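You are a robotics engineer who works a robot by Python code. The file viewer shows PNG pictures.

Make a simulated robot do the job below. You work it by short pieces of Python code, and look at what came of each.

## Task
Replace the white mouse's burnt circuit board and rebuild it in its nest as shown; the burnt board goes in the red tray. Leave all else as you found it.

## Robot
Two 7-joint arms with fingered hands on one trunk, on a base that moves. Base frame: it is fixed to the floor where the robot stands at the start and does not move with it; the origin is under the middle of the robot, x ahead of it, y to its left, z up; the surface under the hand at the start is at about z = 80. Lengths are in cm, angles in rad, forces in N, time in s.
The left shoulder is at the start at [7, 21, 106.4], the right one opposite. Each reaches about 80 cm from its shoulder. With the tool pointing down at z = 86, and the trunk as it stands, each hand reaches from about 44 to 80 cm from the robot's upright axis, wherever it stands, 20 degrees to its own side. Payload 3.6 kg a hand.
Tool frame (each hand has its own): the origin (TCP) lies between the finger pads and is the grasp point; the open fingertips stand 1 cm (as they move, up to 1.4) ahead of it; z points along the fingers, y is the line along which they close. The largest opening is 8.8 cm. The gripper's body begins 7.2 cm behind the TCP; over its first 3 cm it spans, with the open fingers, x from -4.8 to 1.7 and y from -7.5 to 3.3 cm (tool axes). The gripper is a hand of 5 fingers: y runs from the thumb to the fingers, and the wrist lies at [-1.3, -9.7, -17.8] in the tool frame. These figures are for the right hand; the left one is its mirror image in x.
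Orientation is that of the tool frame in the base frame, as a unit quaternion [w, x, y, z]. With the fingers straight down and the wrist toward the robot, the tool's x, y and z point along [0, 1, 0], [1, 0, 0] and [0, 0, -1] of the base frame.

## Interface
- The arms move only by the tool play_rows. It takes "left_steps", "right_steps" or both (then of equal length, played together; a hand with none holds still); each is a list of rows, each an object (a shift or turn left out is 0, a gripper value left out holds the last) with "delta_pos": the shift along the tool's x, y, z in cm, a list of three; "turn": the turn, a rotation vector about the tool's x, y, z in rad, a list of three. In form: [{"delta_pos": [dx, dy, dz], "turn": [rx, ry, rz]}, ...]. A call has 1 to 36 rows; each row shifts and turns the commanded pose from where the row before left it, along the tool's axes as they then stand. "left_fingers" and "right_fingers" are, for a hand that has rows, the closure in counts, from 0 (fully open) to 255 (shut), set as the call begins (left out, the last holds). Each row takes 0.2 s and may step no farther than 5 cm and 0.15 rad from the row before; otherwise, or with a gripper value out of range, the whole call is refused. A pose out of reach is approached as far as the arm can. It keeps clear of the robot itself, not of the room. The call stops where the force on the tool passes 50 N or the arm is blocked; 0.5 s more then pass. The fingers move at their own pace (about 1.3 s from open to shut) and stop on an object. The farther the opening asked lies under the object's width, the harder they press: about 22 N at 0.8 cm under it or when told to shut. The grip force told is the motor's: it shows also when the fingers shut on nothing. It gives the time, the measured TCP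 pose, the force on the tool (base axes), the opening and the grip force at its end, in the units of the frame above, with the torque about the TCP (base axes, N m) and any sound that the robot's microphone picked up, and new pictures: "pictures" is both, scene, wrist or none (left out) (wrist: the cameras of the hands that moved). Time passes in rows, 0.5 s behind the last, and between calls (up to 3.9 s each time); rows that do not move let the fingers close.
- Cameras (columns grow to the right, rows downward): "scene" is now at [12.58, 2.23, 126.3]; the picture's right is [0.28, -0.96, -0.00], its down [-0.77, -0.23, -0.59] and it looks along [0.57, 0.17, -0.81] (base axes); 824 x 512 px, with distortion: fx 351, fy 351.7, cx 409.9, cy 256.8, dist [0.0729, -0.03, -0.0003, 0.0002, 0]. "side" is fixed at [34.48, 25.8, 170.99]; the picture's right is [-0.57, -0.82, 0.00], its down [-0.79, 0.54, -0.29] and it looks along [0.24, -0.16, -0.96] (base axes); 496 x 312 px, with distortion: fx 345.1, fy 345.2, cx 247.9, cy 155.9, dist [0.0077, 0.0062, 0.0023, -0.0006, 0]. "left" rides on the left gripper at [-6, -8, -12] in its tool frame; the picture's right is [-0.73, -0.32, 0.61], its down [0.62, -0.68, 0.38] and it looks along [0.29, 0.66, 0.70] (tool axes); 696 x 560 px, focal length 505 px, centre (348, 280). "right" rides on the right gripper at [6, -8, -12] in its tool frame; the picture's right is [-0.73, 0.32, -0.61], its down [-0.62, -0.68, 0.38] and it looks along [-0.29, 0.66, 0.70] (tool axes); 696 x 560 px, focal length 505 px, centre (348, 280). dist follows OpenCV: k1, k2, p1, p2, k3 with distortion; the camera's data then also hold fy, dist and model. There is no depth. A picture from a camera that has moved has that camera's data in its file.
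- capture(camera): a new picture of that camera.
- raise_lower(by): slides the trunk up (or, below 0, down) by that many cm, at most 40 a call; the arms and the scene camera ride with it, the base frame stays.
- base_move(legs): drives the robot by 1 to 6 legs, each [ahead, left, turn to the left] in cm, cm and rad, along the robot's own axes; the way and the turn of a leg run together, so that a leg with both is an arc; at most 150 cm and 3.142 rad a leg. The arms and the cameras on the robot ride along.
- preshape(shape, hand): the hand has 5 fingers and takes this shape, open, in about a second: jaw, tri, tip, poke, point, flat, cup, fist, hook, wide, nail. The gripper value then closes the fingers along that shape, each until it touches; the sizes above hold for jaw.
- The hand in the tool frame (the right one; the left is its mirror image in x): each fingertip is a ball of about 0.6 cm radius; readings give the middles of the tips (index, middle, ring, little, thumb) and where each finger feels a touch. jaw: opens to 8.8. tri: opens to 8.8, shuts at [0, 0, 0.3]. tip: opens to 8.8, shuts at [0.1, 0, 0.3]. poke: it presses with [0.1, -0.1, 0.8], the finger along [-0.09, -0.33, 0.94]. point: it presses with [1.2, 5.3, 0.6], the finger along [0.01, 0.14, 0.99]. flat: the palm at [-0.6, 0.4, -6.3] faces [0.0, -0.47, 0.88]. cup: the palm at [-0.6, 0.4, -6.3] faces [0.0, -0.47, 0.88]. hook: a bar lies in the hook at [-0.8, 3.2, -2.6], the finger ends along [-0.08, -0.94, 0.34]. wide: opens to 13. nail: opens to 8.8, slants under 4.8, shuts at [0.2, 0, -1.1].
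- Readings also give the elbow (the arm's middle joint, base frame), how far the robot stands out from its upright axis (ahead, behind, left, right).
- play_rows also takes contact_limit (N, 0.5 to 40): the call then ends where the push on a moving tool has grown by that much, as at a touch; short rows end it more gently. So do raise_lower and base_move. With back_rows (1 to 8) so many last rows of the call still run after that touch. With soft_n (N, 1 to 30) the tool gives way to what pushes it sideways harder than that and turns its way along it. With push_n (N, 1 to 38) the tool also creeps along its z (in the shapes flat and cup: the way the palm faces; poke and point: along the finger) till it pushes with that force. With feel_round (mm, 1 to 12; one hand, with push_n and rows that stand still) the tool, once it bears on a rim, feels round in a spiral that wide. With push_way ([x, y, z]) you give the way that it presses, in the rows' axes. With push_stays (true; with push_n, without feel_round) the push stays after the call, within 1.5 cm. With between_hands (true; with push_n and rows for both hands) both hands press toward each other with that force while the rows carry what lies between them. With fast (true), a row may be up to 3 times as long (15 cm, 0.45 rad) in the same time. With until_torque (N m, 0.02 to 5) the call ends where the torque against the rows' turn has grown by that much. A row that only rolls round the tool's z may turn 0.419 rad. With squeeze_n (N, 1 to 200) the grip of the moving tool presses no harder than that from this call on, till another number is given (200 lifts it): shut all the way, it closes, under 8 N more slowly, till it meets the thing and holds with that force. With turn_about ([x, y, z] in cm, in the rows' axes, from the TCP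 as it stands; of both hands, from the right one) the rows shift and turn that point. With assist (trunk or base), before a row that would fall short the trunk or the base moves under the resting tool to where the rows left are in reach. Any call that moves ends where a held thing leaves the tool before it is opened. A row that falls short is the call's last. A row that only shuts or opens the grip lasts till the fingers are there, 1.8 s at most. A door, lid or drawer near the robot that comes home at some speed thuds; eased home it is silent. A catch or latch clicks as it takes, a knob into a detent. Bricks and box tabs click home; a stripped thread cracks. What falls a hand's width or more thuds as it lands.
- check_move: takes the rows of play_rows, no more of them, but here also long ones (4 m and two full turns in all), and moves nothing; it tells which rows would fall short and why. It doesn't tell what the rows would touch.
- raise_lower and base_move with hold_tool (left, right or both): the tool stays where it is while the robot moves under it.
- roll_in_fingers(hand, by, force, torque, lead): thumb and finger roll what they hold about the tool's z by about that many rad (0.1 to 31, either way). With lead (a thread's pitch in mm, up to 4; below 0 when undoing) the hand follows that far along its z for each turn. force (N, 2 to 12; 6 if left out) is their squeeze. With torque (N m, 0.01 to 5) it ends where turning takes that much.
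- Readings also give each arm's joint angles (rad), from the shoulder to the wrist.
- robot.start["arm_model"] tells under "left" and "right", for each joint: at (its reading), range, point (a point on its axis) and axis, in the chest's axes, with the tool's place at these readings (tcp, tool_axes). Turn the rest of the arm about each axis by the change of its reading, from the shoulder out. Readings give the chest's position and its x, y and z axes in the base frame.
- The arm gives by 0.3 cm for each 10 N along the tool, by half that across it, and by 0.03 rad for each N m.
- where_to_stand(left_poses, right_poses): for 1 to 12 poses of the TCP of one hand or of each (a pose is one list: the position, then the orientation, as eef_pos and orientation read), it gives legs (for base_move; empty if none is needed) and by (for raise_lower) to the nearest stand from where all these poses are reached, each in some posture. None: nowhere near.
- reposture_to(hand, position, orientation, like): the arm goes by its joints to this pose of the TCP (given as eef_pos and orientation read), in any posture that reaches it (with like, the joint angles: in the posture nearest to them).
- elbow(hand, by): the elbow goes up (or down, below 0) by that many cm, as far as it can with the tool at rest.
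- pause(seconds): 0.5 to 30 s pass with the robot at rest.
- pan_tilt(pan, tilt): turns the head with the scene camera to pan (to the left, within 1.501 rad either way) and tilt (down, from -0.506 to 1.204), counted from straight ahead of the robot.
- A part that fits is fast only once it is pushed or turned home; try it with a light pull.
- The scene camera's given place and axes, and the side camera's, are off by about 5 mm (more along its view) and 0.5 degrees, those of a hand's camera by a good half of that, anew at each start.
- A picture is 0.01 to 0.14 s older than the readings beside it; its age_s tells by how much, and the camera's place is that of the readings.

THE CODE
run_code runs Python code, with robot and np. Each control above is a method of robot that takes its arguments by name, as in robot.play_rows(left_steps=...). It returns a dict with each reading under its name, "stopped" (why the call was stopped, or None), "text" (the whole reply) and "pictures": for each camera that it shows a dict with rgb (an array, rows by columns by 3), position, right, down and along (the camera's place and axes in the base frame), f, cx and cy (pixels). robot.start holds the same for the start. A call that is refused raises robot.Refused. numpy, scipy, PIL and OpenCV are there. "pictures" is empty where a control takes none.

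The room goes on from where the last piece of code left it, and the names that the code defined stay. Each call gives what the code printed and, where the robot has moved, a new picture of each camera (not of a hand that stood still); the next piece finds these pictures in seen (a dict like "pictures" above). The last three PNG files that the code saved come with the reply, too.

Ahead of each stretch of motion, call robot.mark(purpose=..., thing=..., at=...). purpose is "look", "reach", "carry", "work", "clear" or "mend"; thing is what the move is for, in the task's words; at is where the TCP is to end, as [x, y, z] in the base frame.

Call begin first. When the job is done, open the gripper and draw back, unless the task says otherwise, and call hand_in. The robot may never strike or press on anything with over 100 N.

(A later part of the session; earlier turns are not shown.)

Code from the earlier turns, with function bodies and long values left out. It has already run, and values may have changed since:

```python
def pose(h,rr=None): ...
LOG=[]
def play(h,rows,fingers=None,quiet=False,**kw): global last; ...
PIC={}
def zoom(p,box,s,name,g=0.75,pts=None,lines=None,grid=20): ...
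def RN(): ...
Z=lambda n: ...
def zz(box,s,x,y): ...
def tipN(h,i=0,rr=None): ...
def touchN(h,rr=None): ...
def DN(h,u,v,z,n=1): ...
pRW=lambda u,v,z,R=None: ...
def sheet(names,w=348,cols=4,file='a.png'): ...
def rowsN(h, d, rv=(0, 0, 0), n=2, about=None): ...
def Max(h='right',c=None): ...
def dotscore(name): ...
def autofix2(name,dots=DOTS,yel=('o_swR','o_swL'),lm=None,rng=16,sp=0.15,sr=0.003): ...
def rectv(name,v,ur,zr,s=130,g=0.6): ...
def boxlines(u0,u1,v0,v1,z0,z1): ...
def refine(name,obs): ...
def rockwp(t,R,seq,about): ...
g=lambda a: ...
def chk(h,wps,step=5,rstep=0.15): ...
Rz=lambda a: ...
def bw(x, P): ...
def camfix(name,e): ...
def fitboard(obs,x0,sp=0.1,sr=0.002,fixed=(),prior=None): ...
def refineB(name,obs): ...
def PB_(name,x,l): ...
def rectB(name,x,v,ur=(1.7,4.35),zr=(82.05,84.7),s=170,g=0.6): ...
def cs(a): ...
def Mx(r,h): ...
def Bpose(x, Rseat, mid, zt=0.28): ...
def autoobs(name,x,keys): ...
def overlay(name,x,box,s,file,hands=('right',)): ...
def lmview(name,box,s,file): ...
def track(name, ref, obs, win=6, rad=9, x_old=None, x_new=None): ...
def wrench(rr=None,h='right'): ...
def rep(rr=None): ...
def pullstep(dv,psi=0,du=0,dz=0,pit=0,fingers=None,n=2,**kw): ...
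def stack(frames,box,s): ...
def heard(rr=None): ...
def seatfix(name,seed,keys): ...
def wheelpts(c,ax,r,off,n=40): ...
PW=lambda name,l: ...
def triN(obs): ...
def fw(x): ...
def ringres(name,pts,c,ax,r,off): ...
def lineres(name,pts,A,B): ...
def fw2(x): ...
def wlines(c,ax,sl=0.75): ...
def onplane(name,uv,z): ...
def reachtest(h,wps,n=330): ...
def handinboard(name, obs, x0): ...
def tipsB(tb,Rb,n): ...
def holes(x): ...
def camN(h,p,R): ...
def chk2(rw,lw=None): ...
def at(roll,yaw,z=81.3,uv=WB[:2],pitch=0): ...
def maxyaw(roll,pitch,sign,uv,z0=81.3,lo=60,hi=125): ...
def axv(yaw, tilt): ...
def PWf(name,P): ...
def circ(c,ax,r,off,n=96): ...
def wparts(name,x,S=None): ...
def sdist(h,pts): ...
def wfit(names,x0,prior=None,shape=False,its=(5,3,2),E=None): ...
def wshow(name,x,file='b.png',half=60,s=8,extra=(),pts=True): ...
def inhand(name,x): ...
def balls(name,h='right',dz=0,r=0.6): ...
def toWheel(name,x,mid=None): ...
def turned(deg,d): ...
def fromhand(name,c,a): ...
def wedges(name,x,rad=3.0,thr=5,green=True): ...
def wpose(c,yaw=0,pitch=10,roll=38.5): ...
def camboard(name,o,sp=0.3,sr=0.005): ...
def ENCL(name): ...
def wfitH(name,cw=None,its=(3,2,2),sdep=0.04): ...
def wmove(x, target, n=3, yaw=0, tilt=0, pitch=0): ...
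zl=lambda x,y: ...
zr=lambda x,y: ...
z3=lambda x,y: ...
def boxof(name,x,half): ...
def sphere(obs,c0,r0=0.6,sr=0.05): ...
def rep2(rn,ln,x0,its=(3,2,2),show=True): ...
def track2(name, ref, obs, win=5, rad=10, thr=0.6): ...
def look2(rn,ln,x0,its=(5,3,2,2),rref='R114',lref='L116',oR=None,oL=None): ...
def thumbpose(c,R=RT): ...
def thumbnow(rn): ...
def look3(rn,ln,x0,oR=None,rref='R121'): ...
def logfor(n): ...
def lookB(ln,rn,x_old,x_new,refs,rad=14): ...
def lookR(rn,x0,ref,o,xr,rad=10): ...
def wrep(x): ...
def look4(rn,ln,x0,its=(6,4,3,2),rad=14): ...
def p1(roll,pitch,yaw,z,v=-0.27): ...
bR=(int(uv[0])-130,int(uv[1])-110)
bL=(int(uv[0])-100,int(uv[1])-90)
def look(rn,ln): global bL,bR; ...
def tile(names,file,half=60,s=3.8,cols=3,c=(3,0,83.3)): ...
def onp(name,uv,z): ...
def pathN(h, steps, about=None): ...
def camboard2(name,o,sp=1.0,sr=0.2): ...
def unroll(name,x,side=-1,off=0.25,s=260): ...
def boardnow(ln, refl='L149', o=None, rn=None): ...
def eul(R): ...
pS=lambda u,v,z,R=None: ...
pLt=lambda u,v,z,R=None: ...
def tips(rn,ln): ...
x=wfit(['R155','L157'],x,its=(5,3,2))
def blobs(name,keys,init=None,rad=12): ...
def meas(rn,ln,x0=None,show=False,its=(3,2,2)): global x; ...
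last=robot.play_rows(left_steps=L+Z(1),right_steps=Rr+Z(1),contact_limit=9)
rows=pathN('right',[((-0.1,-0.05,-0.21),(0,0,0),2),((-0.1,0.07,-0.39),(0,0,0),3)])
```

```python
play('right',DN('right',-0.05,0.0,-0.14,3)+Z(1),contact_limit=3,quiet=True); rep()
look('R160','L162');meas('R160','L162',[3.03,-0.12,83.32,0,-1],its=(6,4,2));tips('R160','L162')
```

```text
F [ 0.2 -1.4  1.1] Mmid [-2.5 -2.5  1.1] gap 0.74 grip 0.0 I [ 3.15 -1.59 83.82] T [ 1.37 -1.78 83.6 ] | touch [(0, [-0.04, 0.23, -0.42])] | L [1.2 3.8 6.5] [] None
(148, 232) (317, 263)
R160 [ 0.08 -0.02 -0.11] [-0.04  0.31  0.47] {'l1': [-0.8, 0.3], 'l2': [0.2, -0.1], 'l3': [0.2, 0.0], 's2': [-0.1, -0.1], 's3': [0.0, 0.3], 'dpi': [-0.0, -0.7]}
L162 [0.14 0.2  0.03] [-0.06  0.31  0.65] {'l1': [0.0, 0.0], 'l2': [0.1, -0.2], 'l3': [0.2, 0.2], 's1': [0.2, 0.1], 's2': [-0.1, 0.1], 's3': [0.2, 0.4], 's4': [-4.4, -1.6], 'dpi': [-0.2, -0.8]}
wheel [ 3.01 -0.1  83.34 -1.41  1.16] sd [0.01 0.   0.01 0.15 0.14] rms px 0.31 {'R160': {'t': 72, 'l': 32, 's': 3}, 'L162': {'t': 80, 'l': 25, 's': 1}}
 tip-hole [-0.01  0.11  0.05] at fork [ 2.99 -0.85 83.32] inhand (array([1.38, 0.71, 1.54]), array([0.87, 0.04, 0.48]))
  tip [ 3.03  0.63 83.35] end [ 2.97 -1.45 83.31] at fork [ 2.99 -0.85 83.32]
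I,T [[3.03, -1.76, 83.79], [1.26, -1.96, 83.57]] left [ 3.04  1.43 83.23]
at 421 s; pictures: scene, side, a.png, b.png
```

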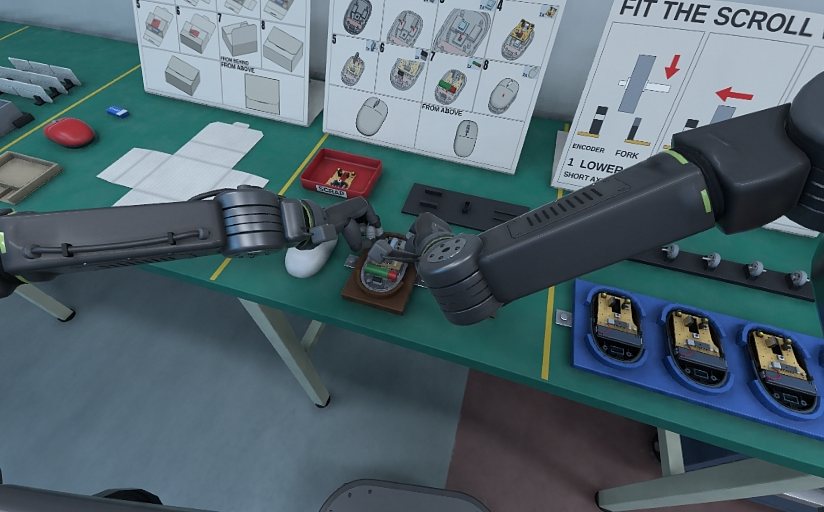

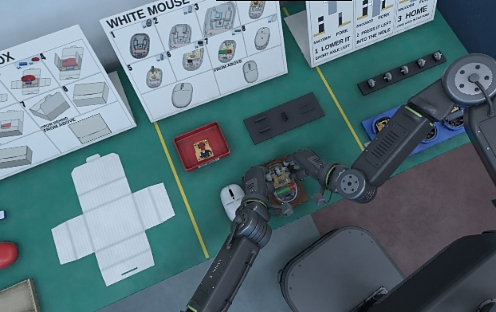

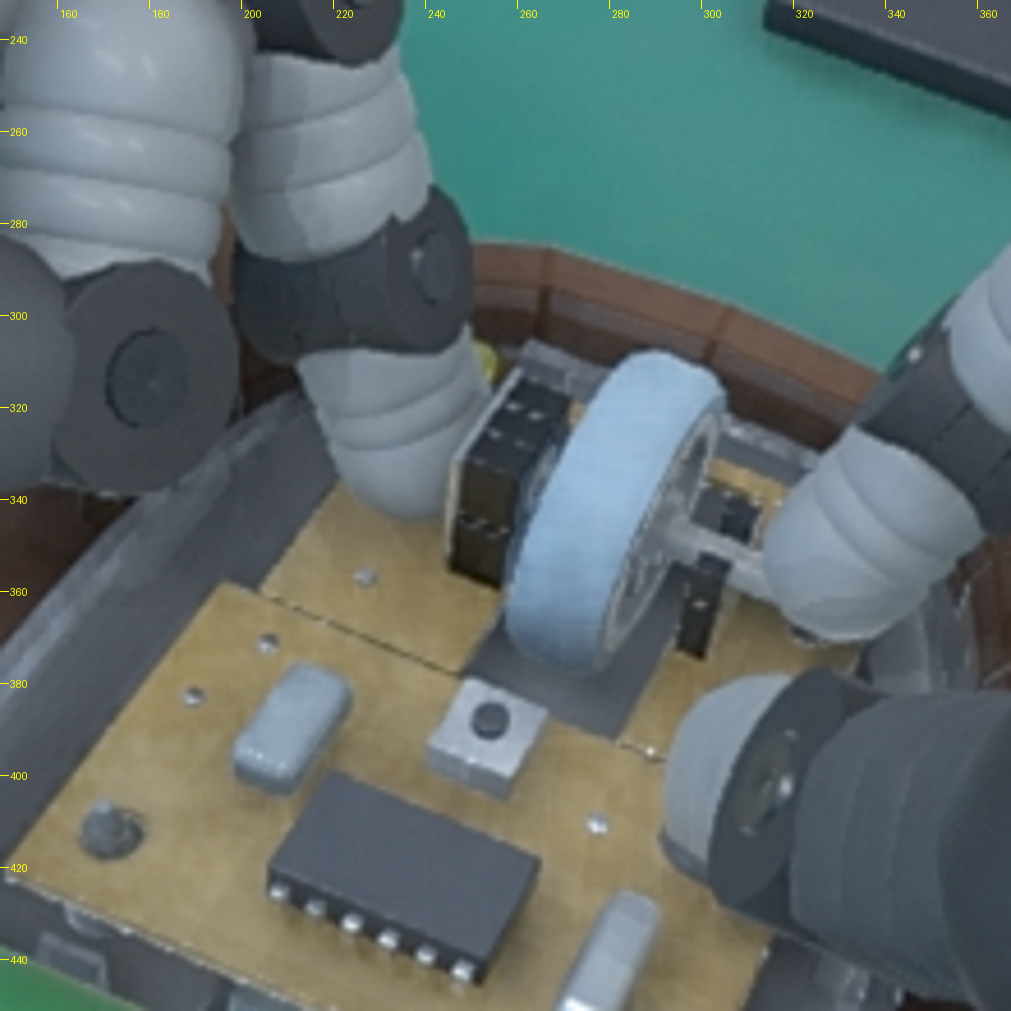

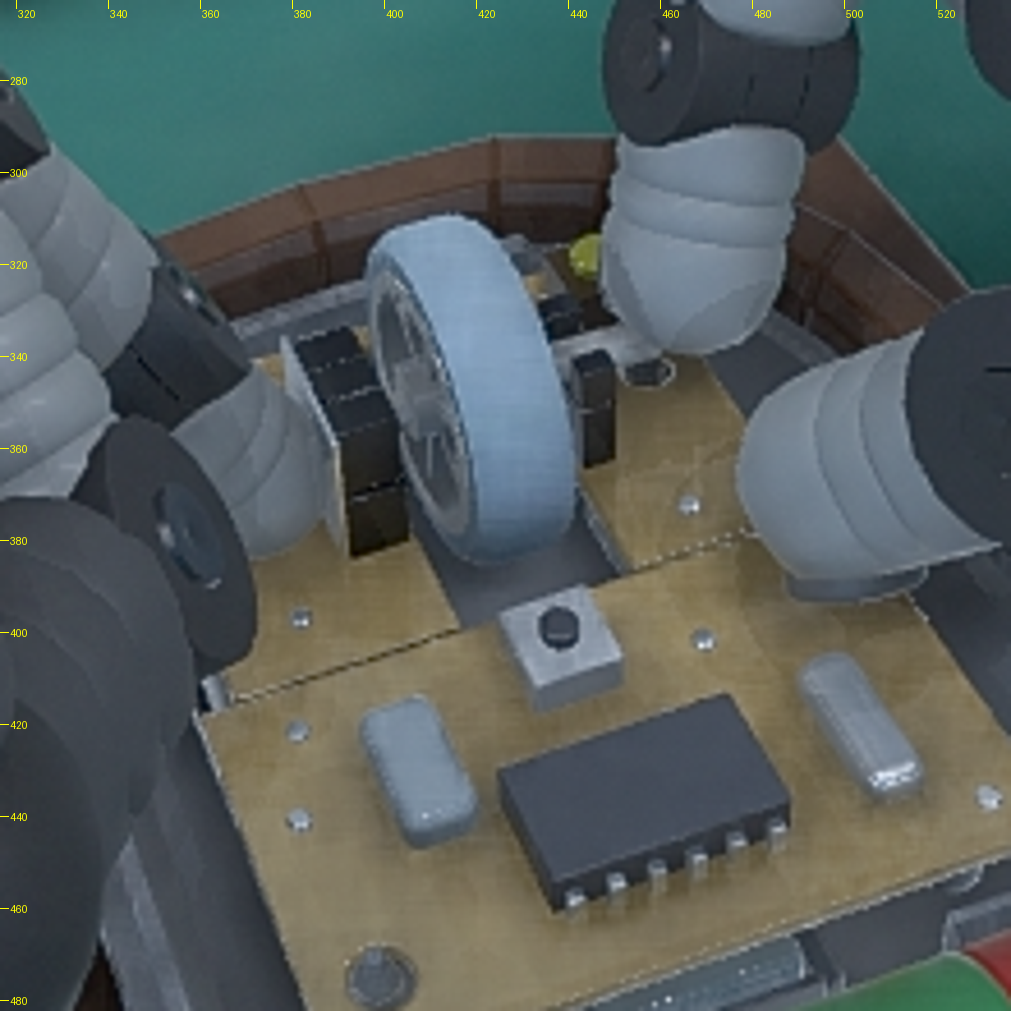

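```python
b=(183,264)
P0=[onp('R147',zz(b,4.6,*p_),82.56) for p_ in [(503,830),(548,873),(540,755)]];print(P0)
for zt in (82.85,82.9,82.95,83.0): print(zt,[((PWf('R147',[(p_[0],p_[1],zt)])[0]-np.array(b)+.5)*4.6).round(0).tolist() for p_ in P0])
zoom(PIC['R147'],(280,415,330,465),18,'a.png',g=0.5)
cI=sphere({'R160':[zz(bR,4.6,*p) for p in [(773,520),(764,562),(778,605),(810,634),(850,640),(890,627)]],'L162':[zz(bL,4.6,*p) for p in [(601,265),(613,312),(650,347),(695,355),(742,341),(776,305)]]},[3.0,-1.7,83.8])
cT=sphere({'L162':[zz(bL,4.6,*p) for p in [(772,390),(748,425),(738,470),(749,520),(782,565)]],'R160':[zz(bR,4.6,*p) for p in [(663,800),(669,755),(692,708),(735,678)]]},[1.3,-1.9,83.6])
unroll('R160',x,s=400,off=0.3).save('c.png');unroll('L162',x,side=1,s=400,off=0.3).save('b.png')
```

```text
[array([ 3.8 , -1.79, 82.56]), array([ 4.25, -1.86, 82.56]), array([ 3.84, -1.24, 82.56])]
82.85 [[528.0, 830.0], [574.0, 873.0], [566.0, 755.0]]
82.9 [[533.0, 830.0], [579.0, 873.0], [570.0, 754.0]]
82.95 [[537.0, 830.0], [583.0, 873.0], [575.0, 754.0]]
83.0 [[542.0, 830.0], [588.0, 873.0], [579.0, 754.0]]
[ 3.06 -1.73 83.77  0.58] [-0.01 -0.    0.    0.01 -0.01 -0.01  0.    0.01  0.01 -0.01 -0.    0.02 -0.01]
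[ 1.24 -1.88 83.6   0.67] [ 0.01 -0.   -0.01 -0.01  0.01  0.01 -0.01  0.    0.01  0.03]
at 421 s; pictures: a.png, c.png, b.png
```

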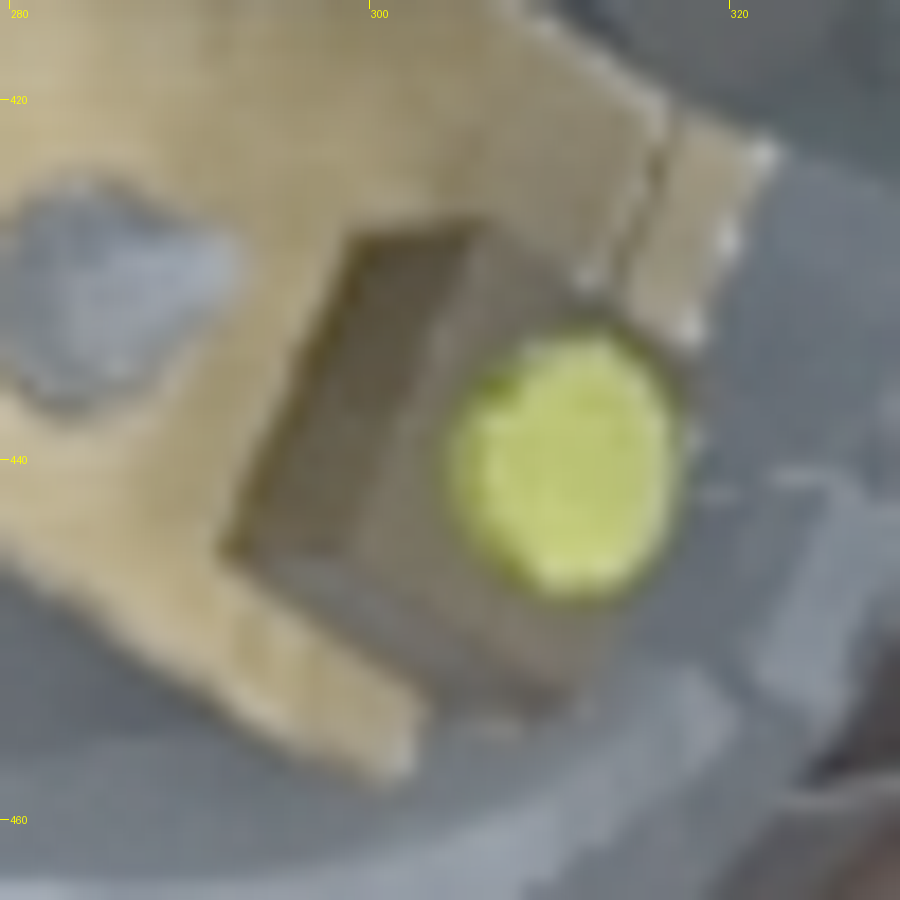

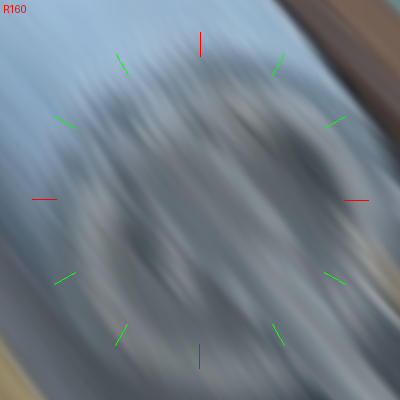

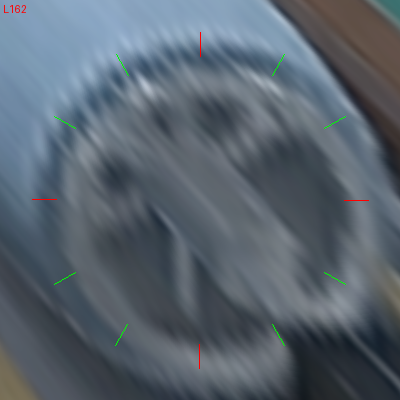

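```python
robot.mark(purpose='reach',thing='wheel',at=[float(a) for a in pose('right')[0]+RN()@np.array([0.88,0.66,-0.1])])
mid=(tipN('right',0)+tipN('right',4))/2
rows=pathN('right',[((0.05,-0.1,0.3),(0,0,0),1),((0.88,-0.05,0.35),(0,3,0),2),((0.88,0.33,0.02),(0,5,0),2),((0.88,0.62,-0.08),(0,5,0),2)],about=mid)
play('right',rows+Z(1),contact_limit=4,quiet=True); rep()
look('R161','L163');meas('R161','L163',[3.03,-0.1,83.33,0,0]);tips('R161','L163')
```

```text
F [-0.  -2.5  3.3] Mmid [ 0.2 -1.9  1. ] gap 0.73 grip 0.2 I [ 3.94 -1.07 83.76] T [ 2.15 -1.26 83.68] | touch [(0, [0.04, -0.06, -0.63])] | L [-0.7  3.9  7. ] [] None
(156, 259) (315, 267)
R161 [ 0.07  0.09 -0.08] [-0.08  0.22  0.8 ] {'l1': [-0.1, -0.1], 'l2': [0.3, -0.1], 'l3': [-0.0, 0.5], 's2': [-0.1, 0.1], 's3': [0.1, 0.0], 's4': [-0.1, 0.1], 'dpi': [-0.0, -0.5]}
L163 [ 0.04  0.71 -0.1 ] [-1.53  0.18  0.66] {'l1': [-0.1, -0.0], 'l2': [0.1, 0.0], 'l3': [0.3, 0.4], 's1': [-0.0, -0.7], 's2': [-0.1, 0.1], 's3': [-0.2, 0.1], 's4': [0.2, 0.2], 'dpi': [-0.2, -1.0]}
wheel [ 3.04 -0.1  83.31  0.61 -1.06] sd [0.   0.   0.01 0.13 0.11] rms px 0.26 {'R161': {'t': 77, 'l': 28, 's': 5}, 'L163': {'t': 83, 'l': 28, 's': 3}}
 tip-hole [-0.01  0.1  -0.  ] at fork [ 3.04 -0.85 83.33] inhand (array([ 0.95, -0.06,  1.17]), array([0.86, 0.  , 0.51]))
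  tip [ 3.03  0.63 83.3 ] end [ 3.05 -1.46 83.34] at fork [ 3.04 -0.85 83.33]
I,T [[3.88, -1.19, 83.7], [2.09, -1.41, 83.63]] left [ 3.01  1.44 83.26]
at 424 s; pictures: scene, right, side, a.png, b.png
```

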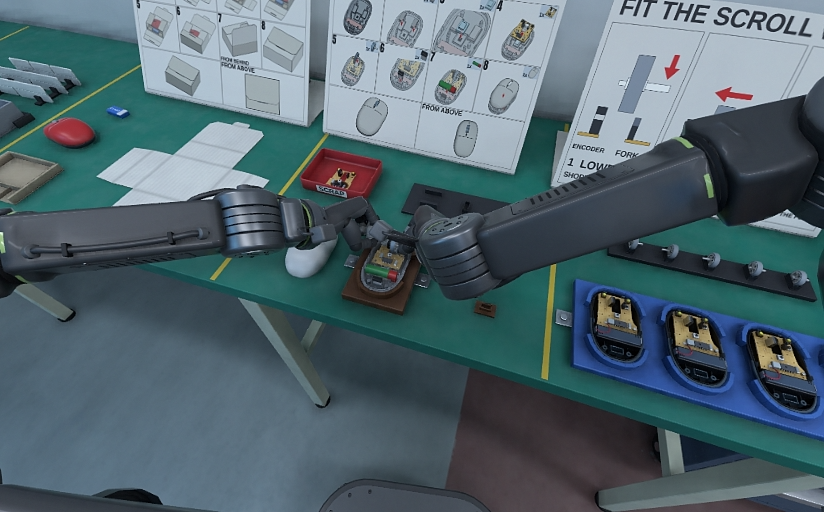

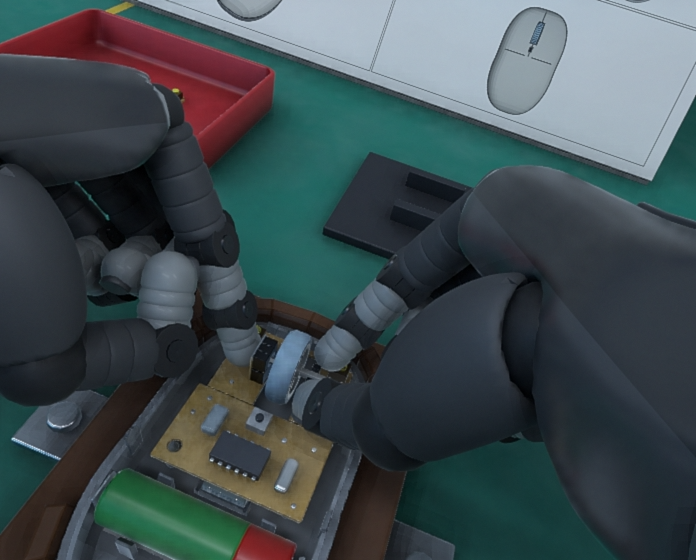

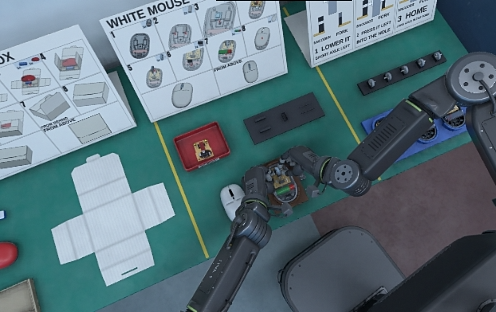

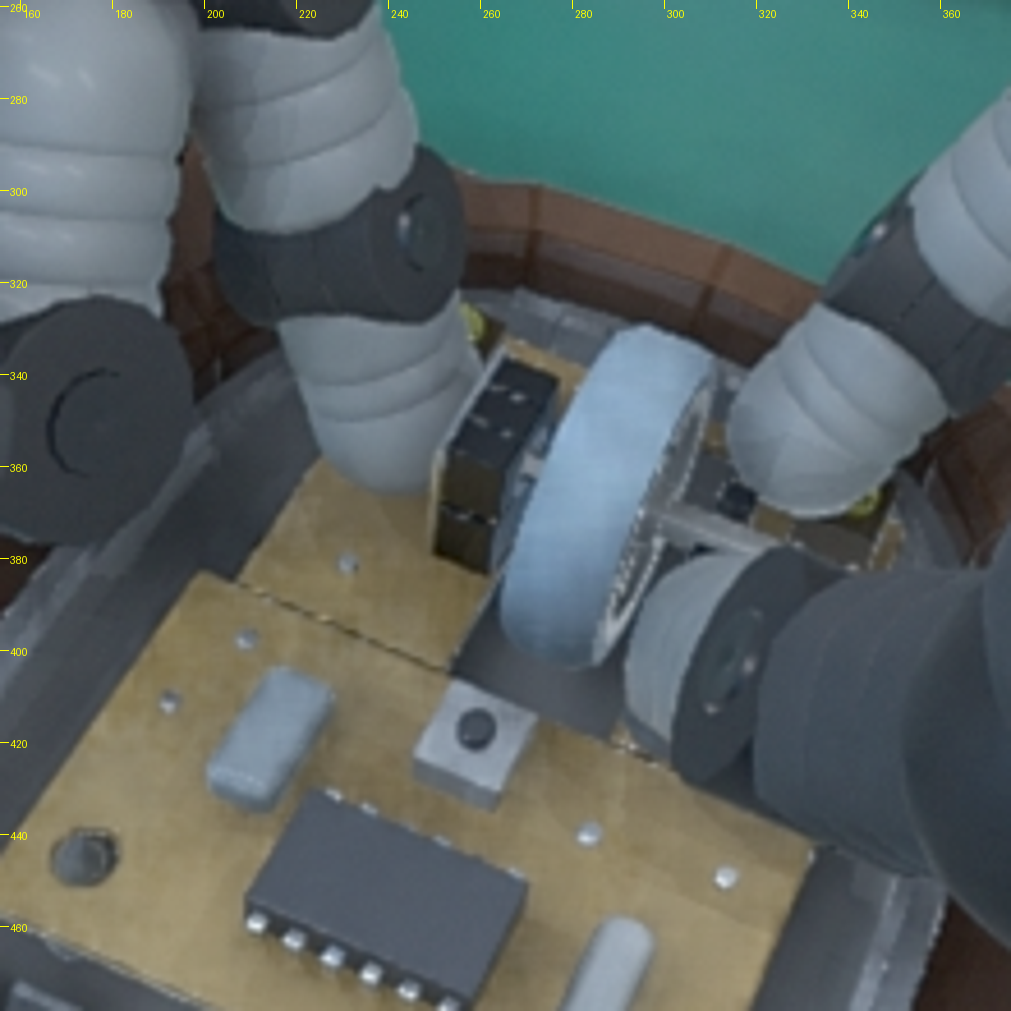

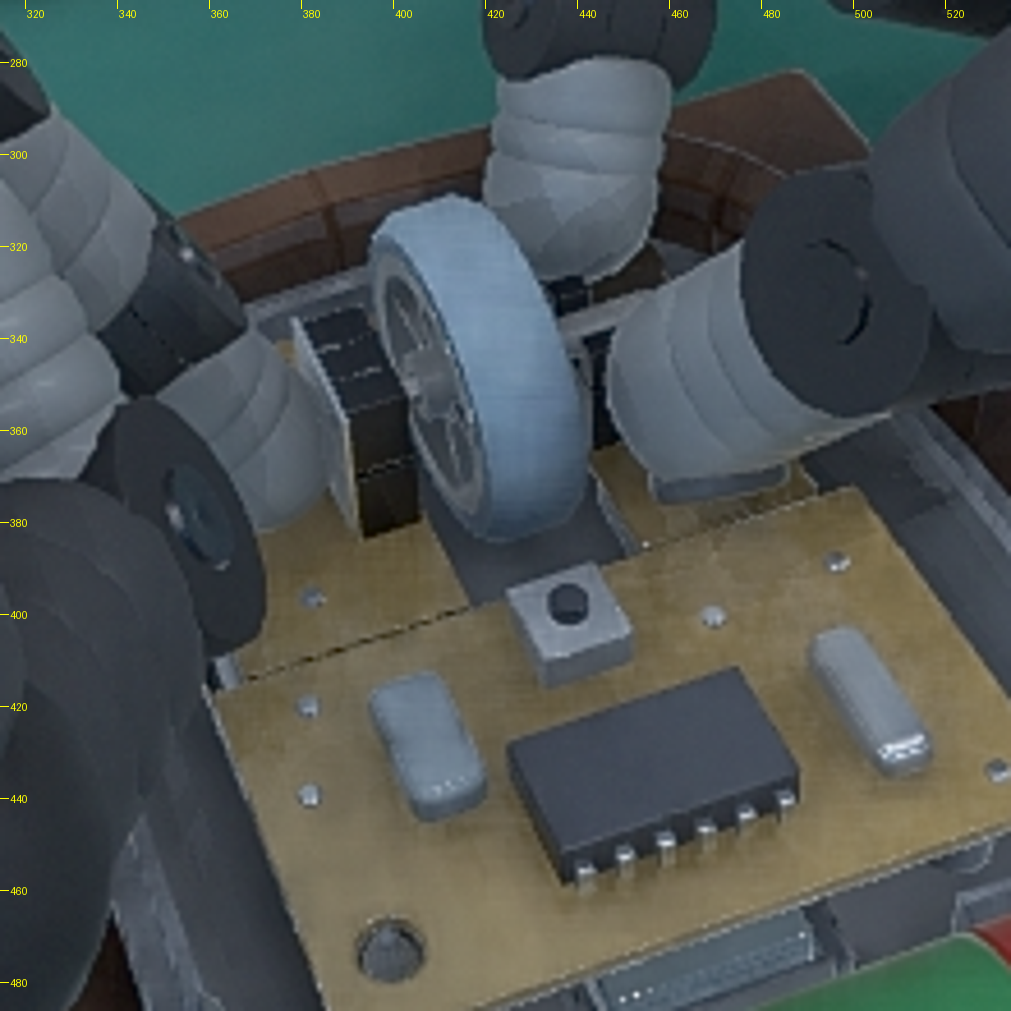

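```python
robot.mark(purpose='work',thing='wheel',at=[float(a) for a in pose('right')[0]+RN()@np.array([0,1.2,-0.2])])
def two(Lr,Rr,**kw):
    global last
    n=max(len(Lr),len(Rr));last=robot.play_rows(left_steps=Lr+Z(n-len(Lr)),right_steps=Rr+Z(n-len(Rr)),**kw);LOG.append(last);rep();print('   left',touchN('left'))
Rr=pathN('right',[((0,0.35,0.0),(0,-5,0),4)],about=tipN('right',0))
two(DN('left',-0.35,-0.05,-0.08,4)+Z(2),Rr,contact_limit=12)
look('R162','L164');meas('R162','L164',[3.03,-0.08,83.33,0,0]);tips('R162','L164')
```

```text
F [-0.5 -3.   1.5] Mmid [-2.9  0.3 -1.1] gap 0.61 grip 0.1 I [ 4.06 -0.66 83.53] T [ 2.14 -0.96 83.38] | touch [(0, [0.08, 0.31, -0.19]), (4, [0.21, 0.16, -0.54])] | L [ 1.9  5.1 10.4] [] None
   left [(0, [3.45, 1.25, 82.62], [0.3, -0.25, -0.5])]
(167, 260) (314, 262)
R162 [ 0.27  0.05 -0.06] [-0.07  0.55  0.62] {'l0': [-1.4, 0.0], 'l1': [-0.3, -0.1], 'l2': [0.3, -0.0], 'l3': [0.2, 0.2], 's2': [-0.0, -0.1], 's3': [-0.1, 0.0], 's4': [0.2, 0.6], 'dpi': [0.1, -0.7]}
L164 [ 0.1   0.21 -0.17] [0.03 0.28 0.67] {'l1': [-0.1, 0.0], 'l2': [0.2, -0.2], 'l3': [0.2, 0.4], 's2': [-0.0, 0.2], 's3': [0.0, 0.1], 's4': [0.0, -0.1], 'dpi': [-0.4, -0.9]}
wheel [ 3.03 -0.05 83.35  0.98 -0.94] sd [0.01 0.   0.01 0.17 0.15] rms px 0.34 {'R162': {'t': 55, 'l': 28, 's': 3}, 'L164': {'t': 80, 'l': 30, 's': 1}}
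 tip-hole [-0.01  0.16  0.04] at fork [ 3.05 -0.85 83.36] inhand (array([ 0.84, -0.1 ,  0.91]), array([ 0.86, -0.01,  0.51]))
  tip [ 3.02  0.68 83.34] end [ 3.06 -1.4  83.37] at fork [ 3.05 -0.85 83.36]
I,T [[3.92, -0.85, 83.58], [2.0, -1.18, 83.45]] left [ 2.78  1.45 83.33]
at 425 s; pictures: scene, right, side, a.png, b.png
```

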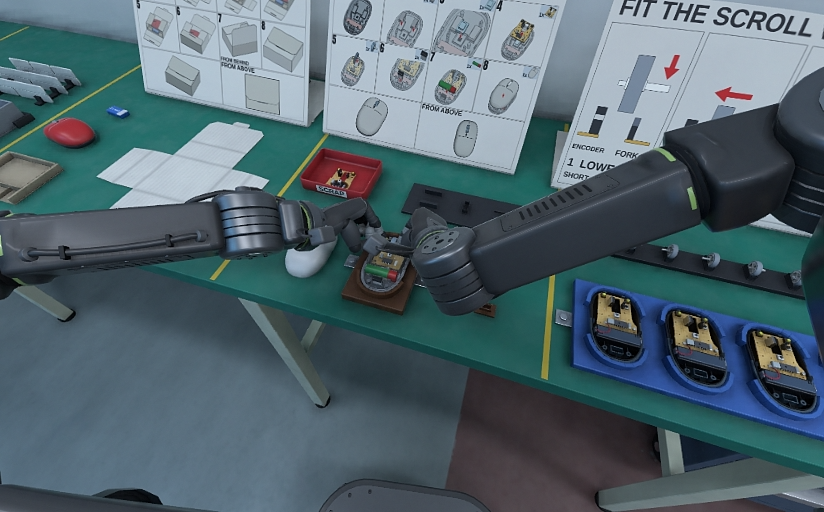

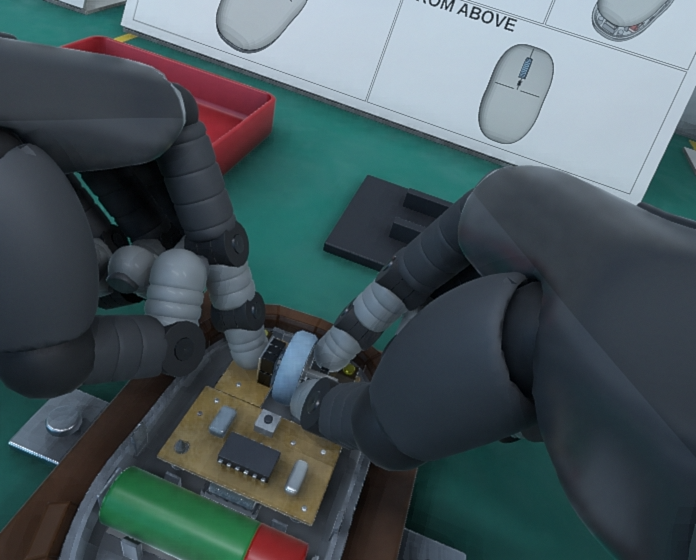

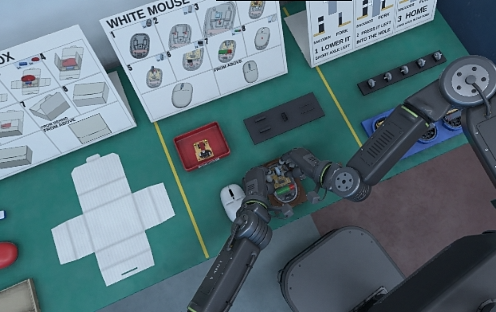

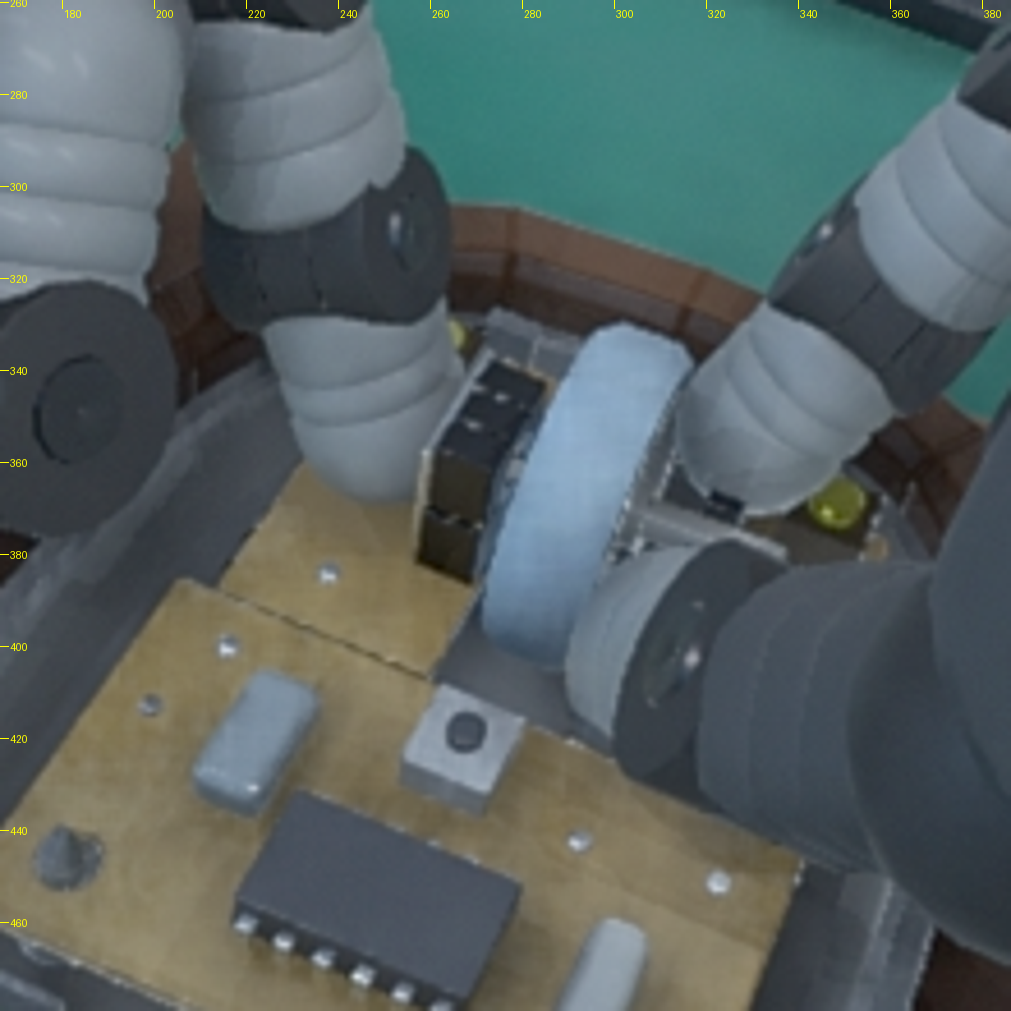

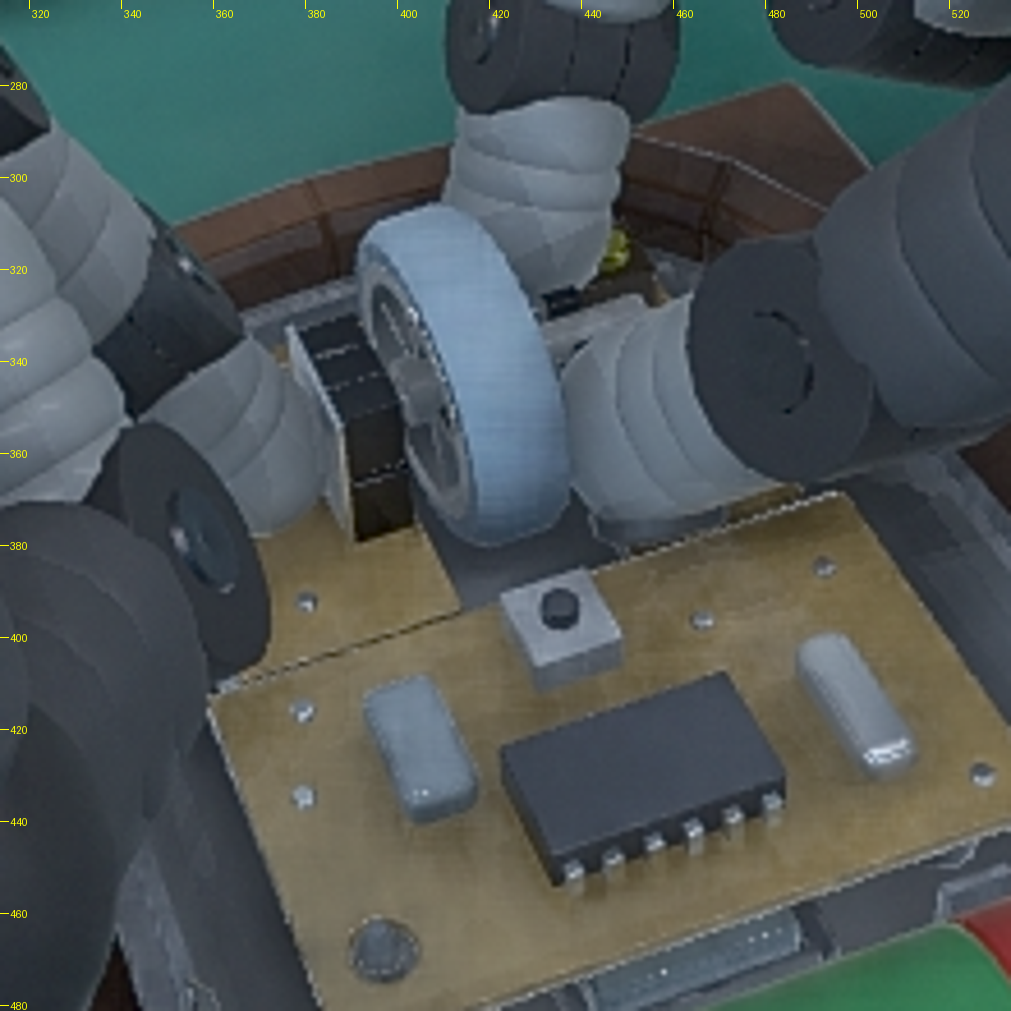

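```python
Rr=pathN('right',[((0,0.55,-0.18),(0,4,-5),4)],about=(3.05,-0.8,83.45))
two(DN('left',0,-0.22,-0.05,4)+Z(2),Rr)
look('R163','L165');meas('R163','L165',[3.03,-0.0,83.33,0,0],its=(4,3,2));tips('R163','L165')
```

```text
F [ -2.9 -14.4   6.2] Mmid [-0.3  8.7  0.4] gap 0.49 grip 0.0 I [ 4.03 -0.5  83.52] T [ 2.13 -0.72 83.32] | touch [(0, [0.02, 0.25, 0.03]), (4, [0.14, 0.05, -0.31])] | L [ 4.7 13.4  8.8] [] None
   left [(0, [3.42, 1.18, 82.64], [0.35, -0.46, -0.55])]
(170, 267) (318, 265)
R163 [-0.02 -0.01  0.03] [0.28 0.08 0.52] {'l1': [-0.1, -0.0], 'l2': [0.1, 0.1], 'l3': [0.1, 0.1], 's2': [-0.0, -0.1], 's3': [0.0, -0.1], 's4': [0.1, 0.6], 'dpi': [-0.2, -0.4]}
L165 [ 0.08  0.22 -0.08] [-0.08 -0.01  0.5 ] {'l1': [-0.0, 0.2], 'l2': [0.1, -0.2], 'l3': [0.2, 0.1], 's2': [0.1, 0.3], 's3': [0.0, 0.3], 's4': [-0.0, -0.5], 'dpi': [-0.5, -0.4]}
wheel [ 3.   -0.02 83.37  1.66 -1.15] sd [0.01 0.   0.01 0.22 0.16] rms px 0.37 {'R163': {'t': 58, 'l': 33, 's': 5}, 'L165': {'t': 70, 'l': 22, 's': 4}}
 tip-hole [-0.06  0.19  0.05] at fork [ 3.02 -0.85 83.39] inhand (array([ 0.63, -0.25,  0.76]), array([ 0.86, -0.11,  0.5 ]))
  tip [ 2.98  0.71 83.35] end [ 3.04 -1.37 83.4 ] at fork [ 3.02 -0.85 83.39]
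I,T [[3.91, -0.69, 83.52], [2.01, -0.92, 83.33]] left [ 3.01  1.45 83.28]
at 427 s; pictures: scene, right, side, a.png, b.png
```

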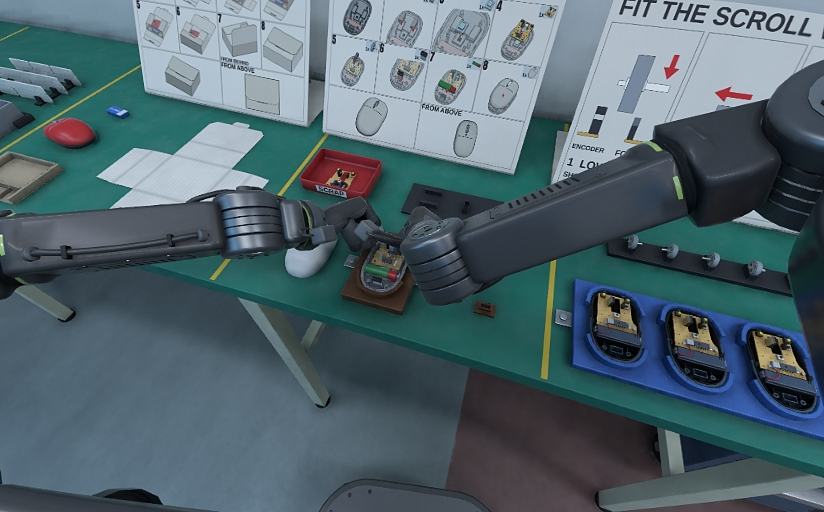

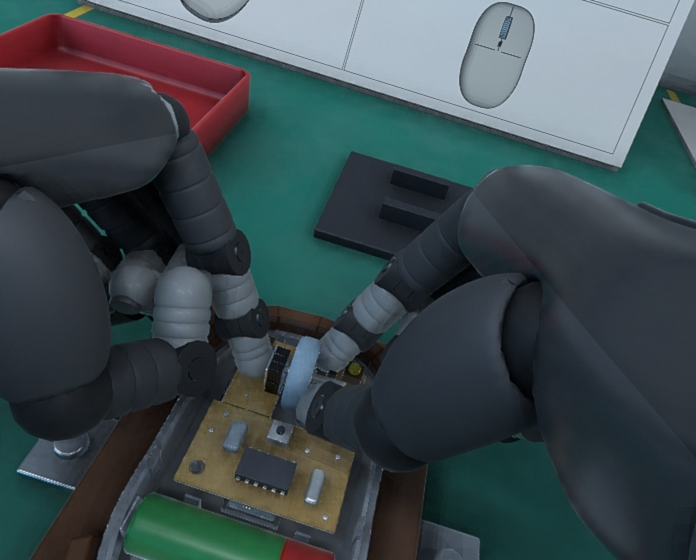

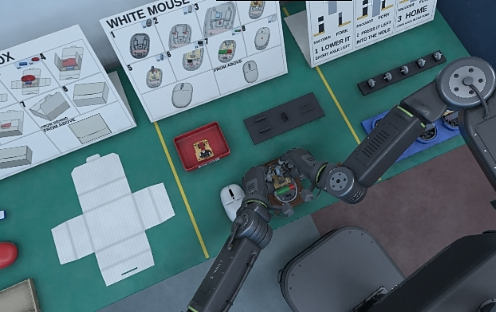

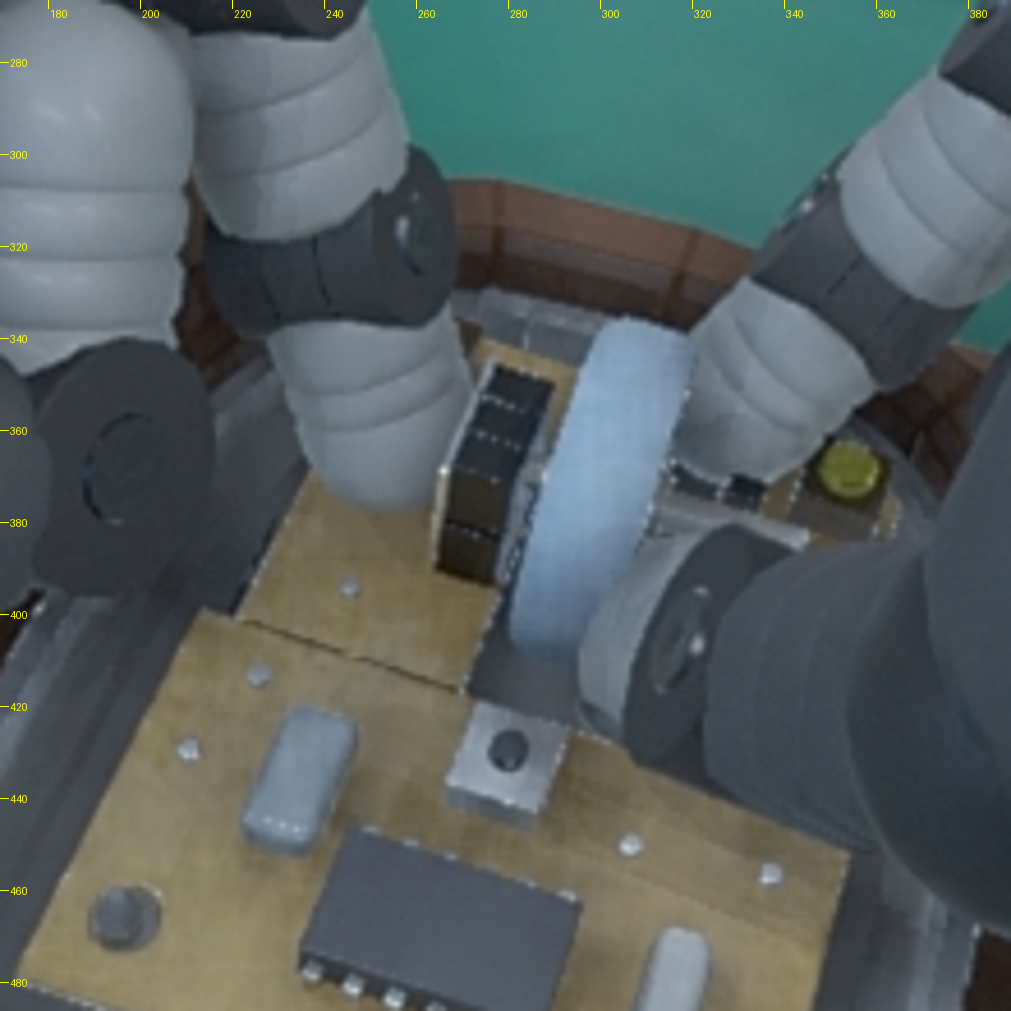

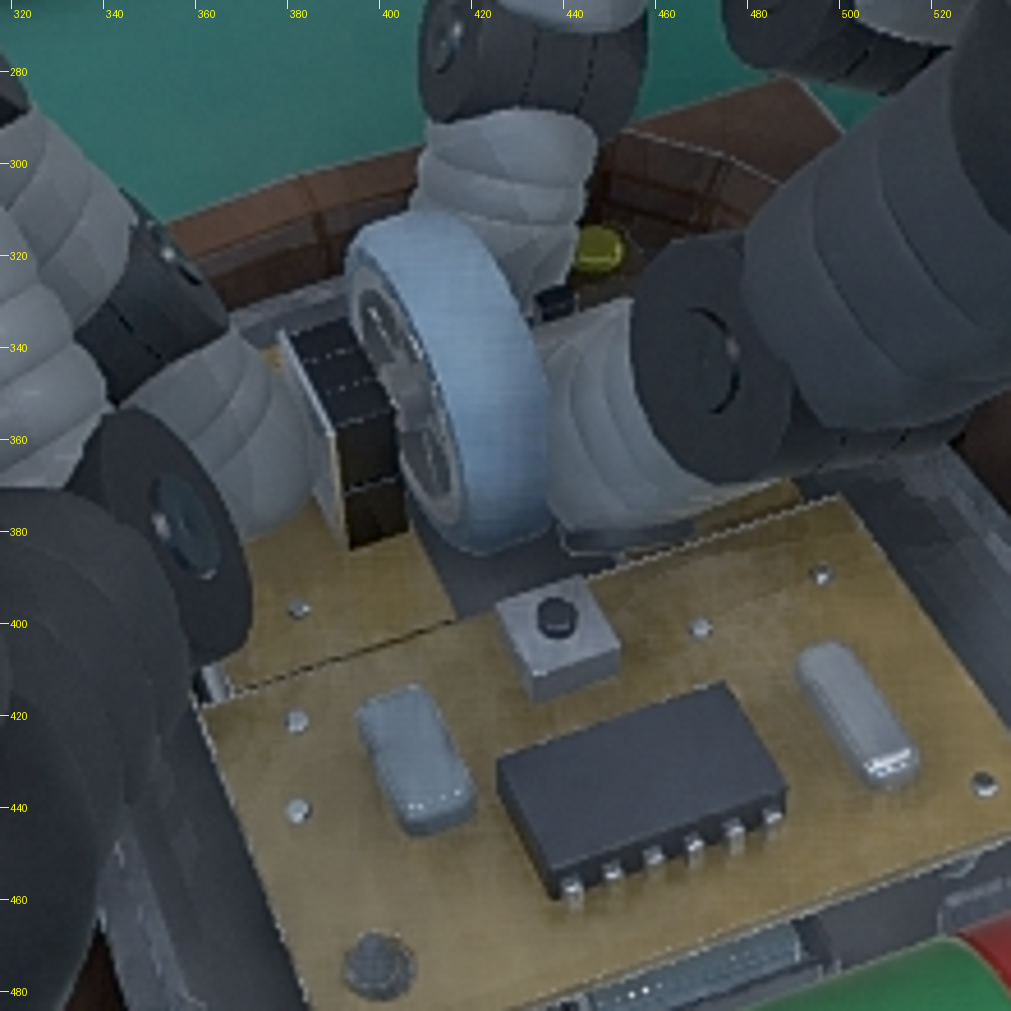

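```python
Rr=pathN('right',[((0.05,0.5,-0.08),(0,1,-4),4)],about=(3.05,-0.7,83.42))
two(DN('left',0,-0.2,-0.1,4)+Z(2),Rr)
look('R164','L166');meas('R164','L166',[3.03,0.02,83.33,0,0],its=(4,3,2));tips('R164','L166')
```

```text
F [ -5.8 -21.5   9.3] Mmid [-2.8  3.8 -4.8] gap 0.9 grip 5.1 I [ 4.09 -0.27 83.59] T [ 2.2  -0.68 83.36] | touch [(0, [0.05, 0.29, -0.19]), (4, [0.07, 0.27, -0.32])] | L [ 6.  18.4  7.6] [] None
   left [(0, [2.2, 1.02, 82.89], [0.32, -0.12, -0.35])]
(183, 274) (302, 258)
R164 [-0.03  0.08 -0.13] [ 0.36 -0.95 -0.41] {'l2': [0.3, -0.2], 'l3': [-0.1, 0.8], 's2': [-0.1, -0.0], 's3': [-0.1, -0.0], 's4': [0.2, 0.3], 'dpi': [-0.2, -0.5]}
L166 [-0.21  0.24 -0.13] [-0.28 -0.48 -0.7 ] {'l2': [0.1, -0.3], 'l3': [0.1, 0.4], 's2': [-0.1, 0.4], 's3': [-0.1, 0.1], 's4': [0.5, -0.2], 'dpi': [-0.6, -0.5]}
wheel [ 2.99  0.   83.43  1.66 -4.02] sd [0.01 0.   0.01 0.16 0.14] rms px 0.32 {'R164': {'t': 64, 'l': 52, 's': 3}, 'L166': {'t': 69, 'l': 21, 's': 6}}
 tip-hole [-0.07  0.21  0.08] at fork [ 3.01 -0.85 83.49] inhand (array([ 0.49, -0.25,  0.61]), array([ 0.82, -0.21,  0.53]))
  tip [ 2.97  0.73 83.38] end [ 3.03 -1.35 83.53] at fork [ 3.01 -0.85 83.49]
I,T [[3.93, -0.58, 83.6], [2.04, -0.96, 83.38]] left [ 2.85  1.23 83.04]
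at 429 s; pictures: scene, right, left, side, a.png, b.png
```

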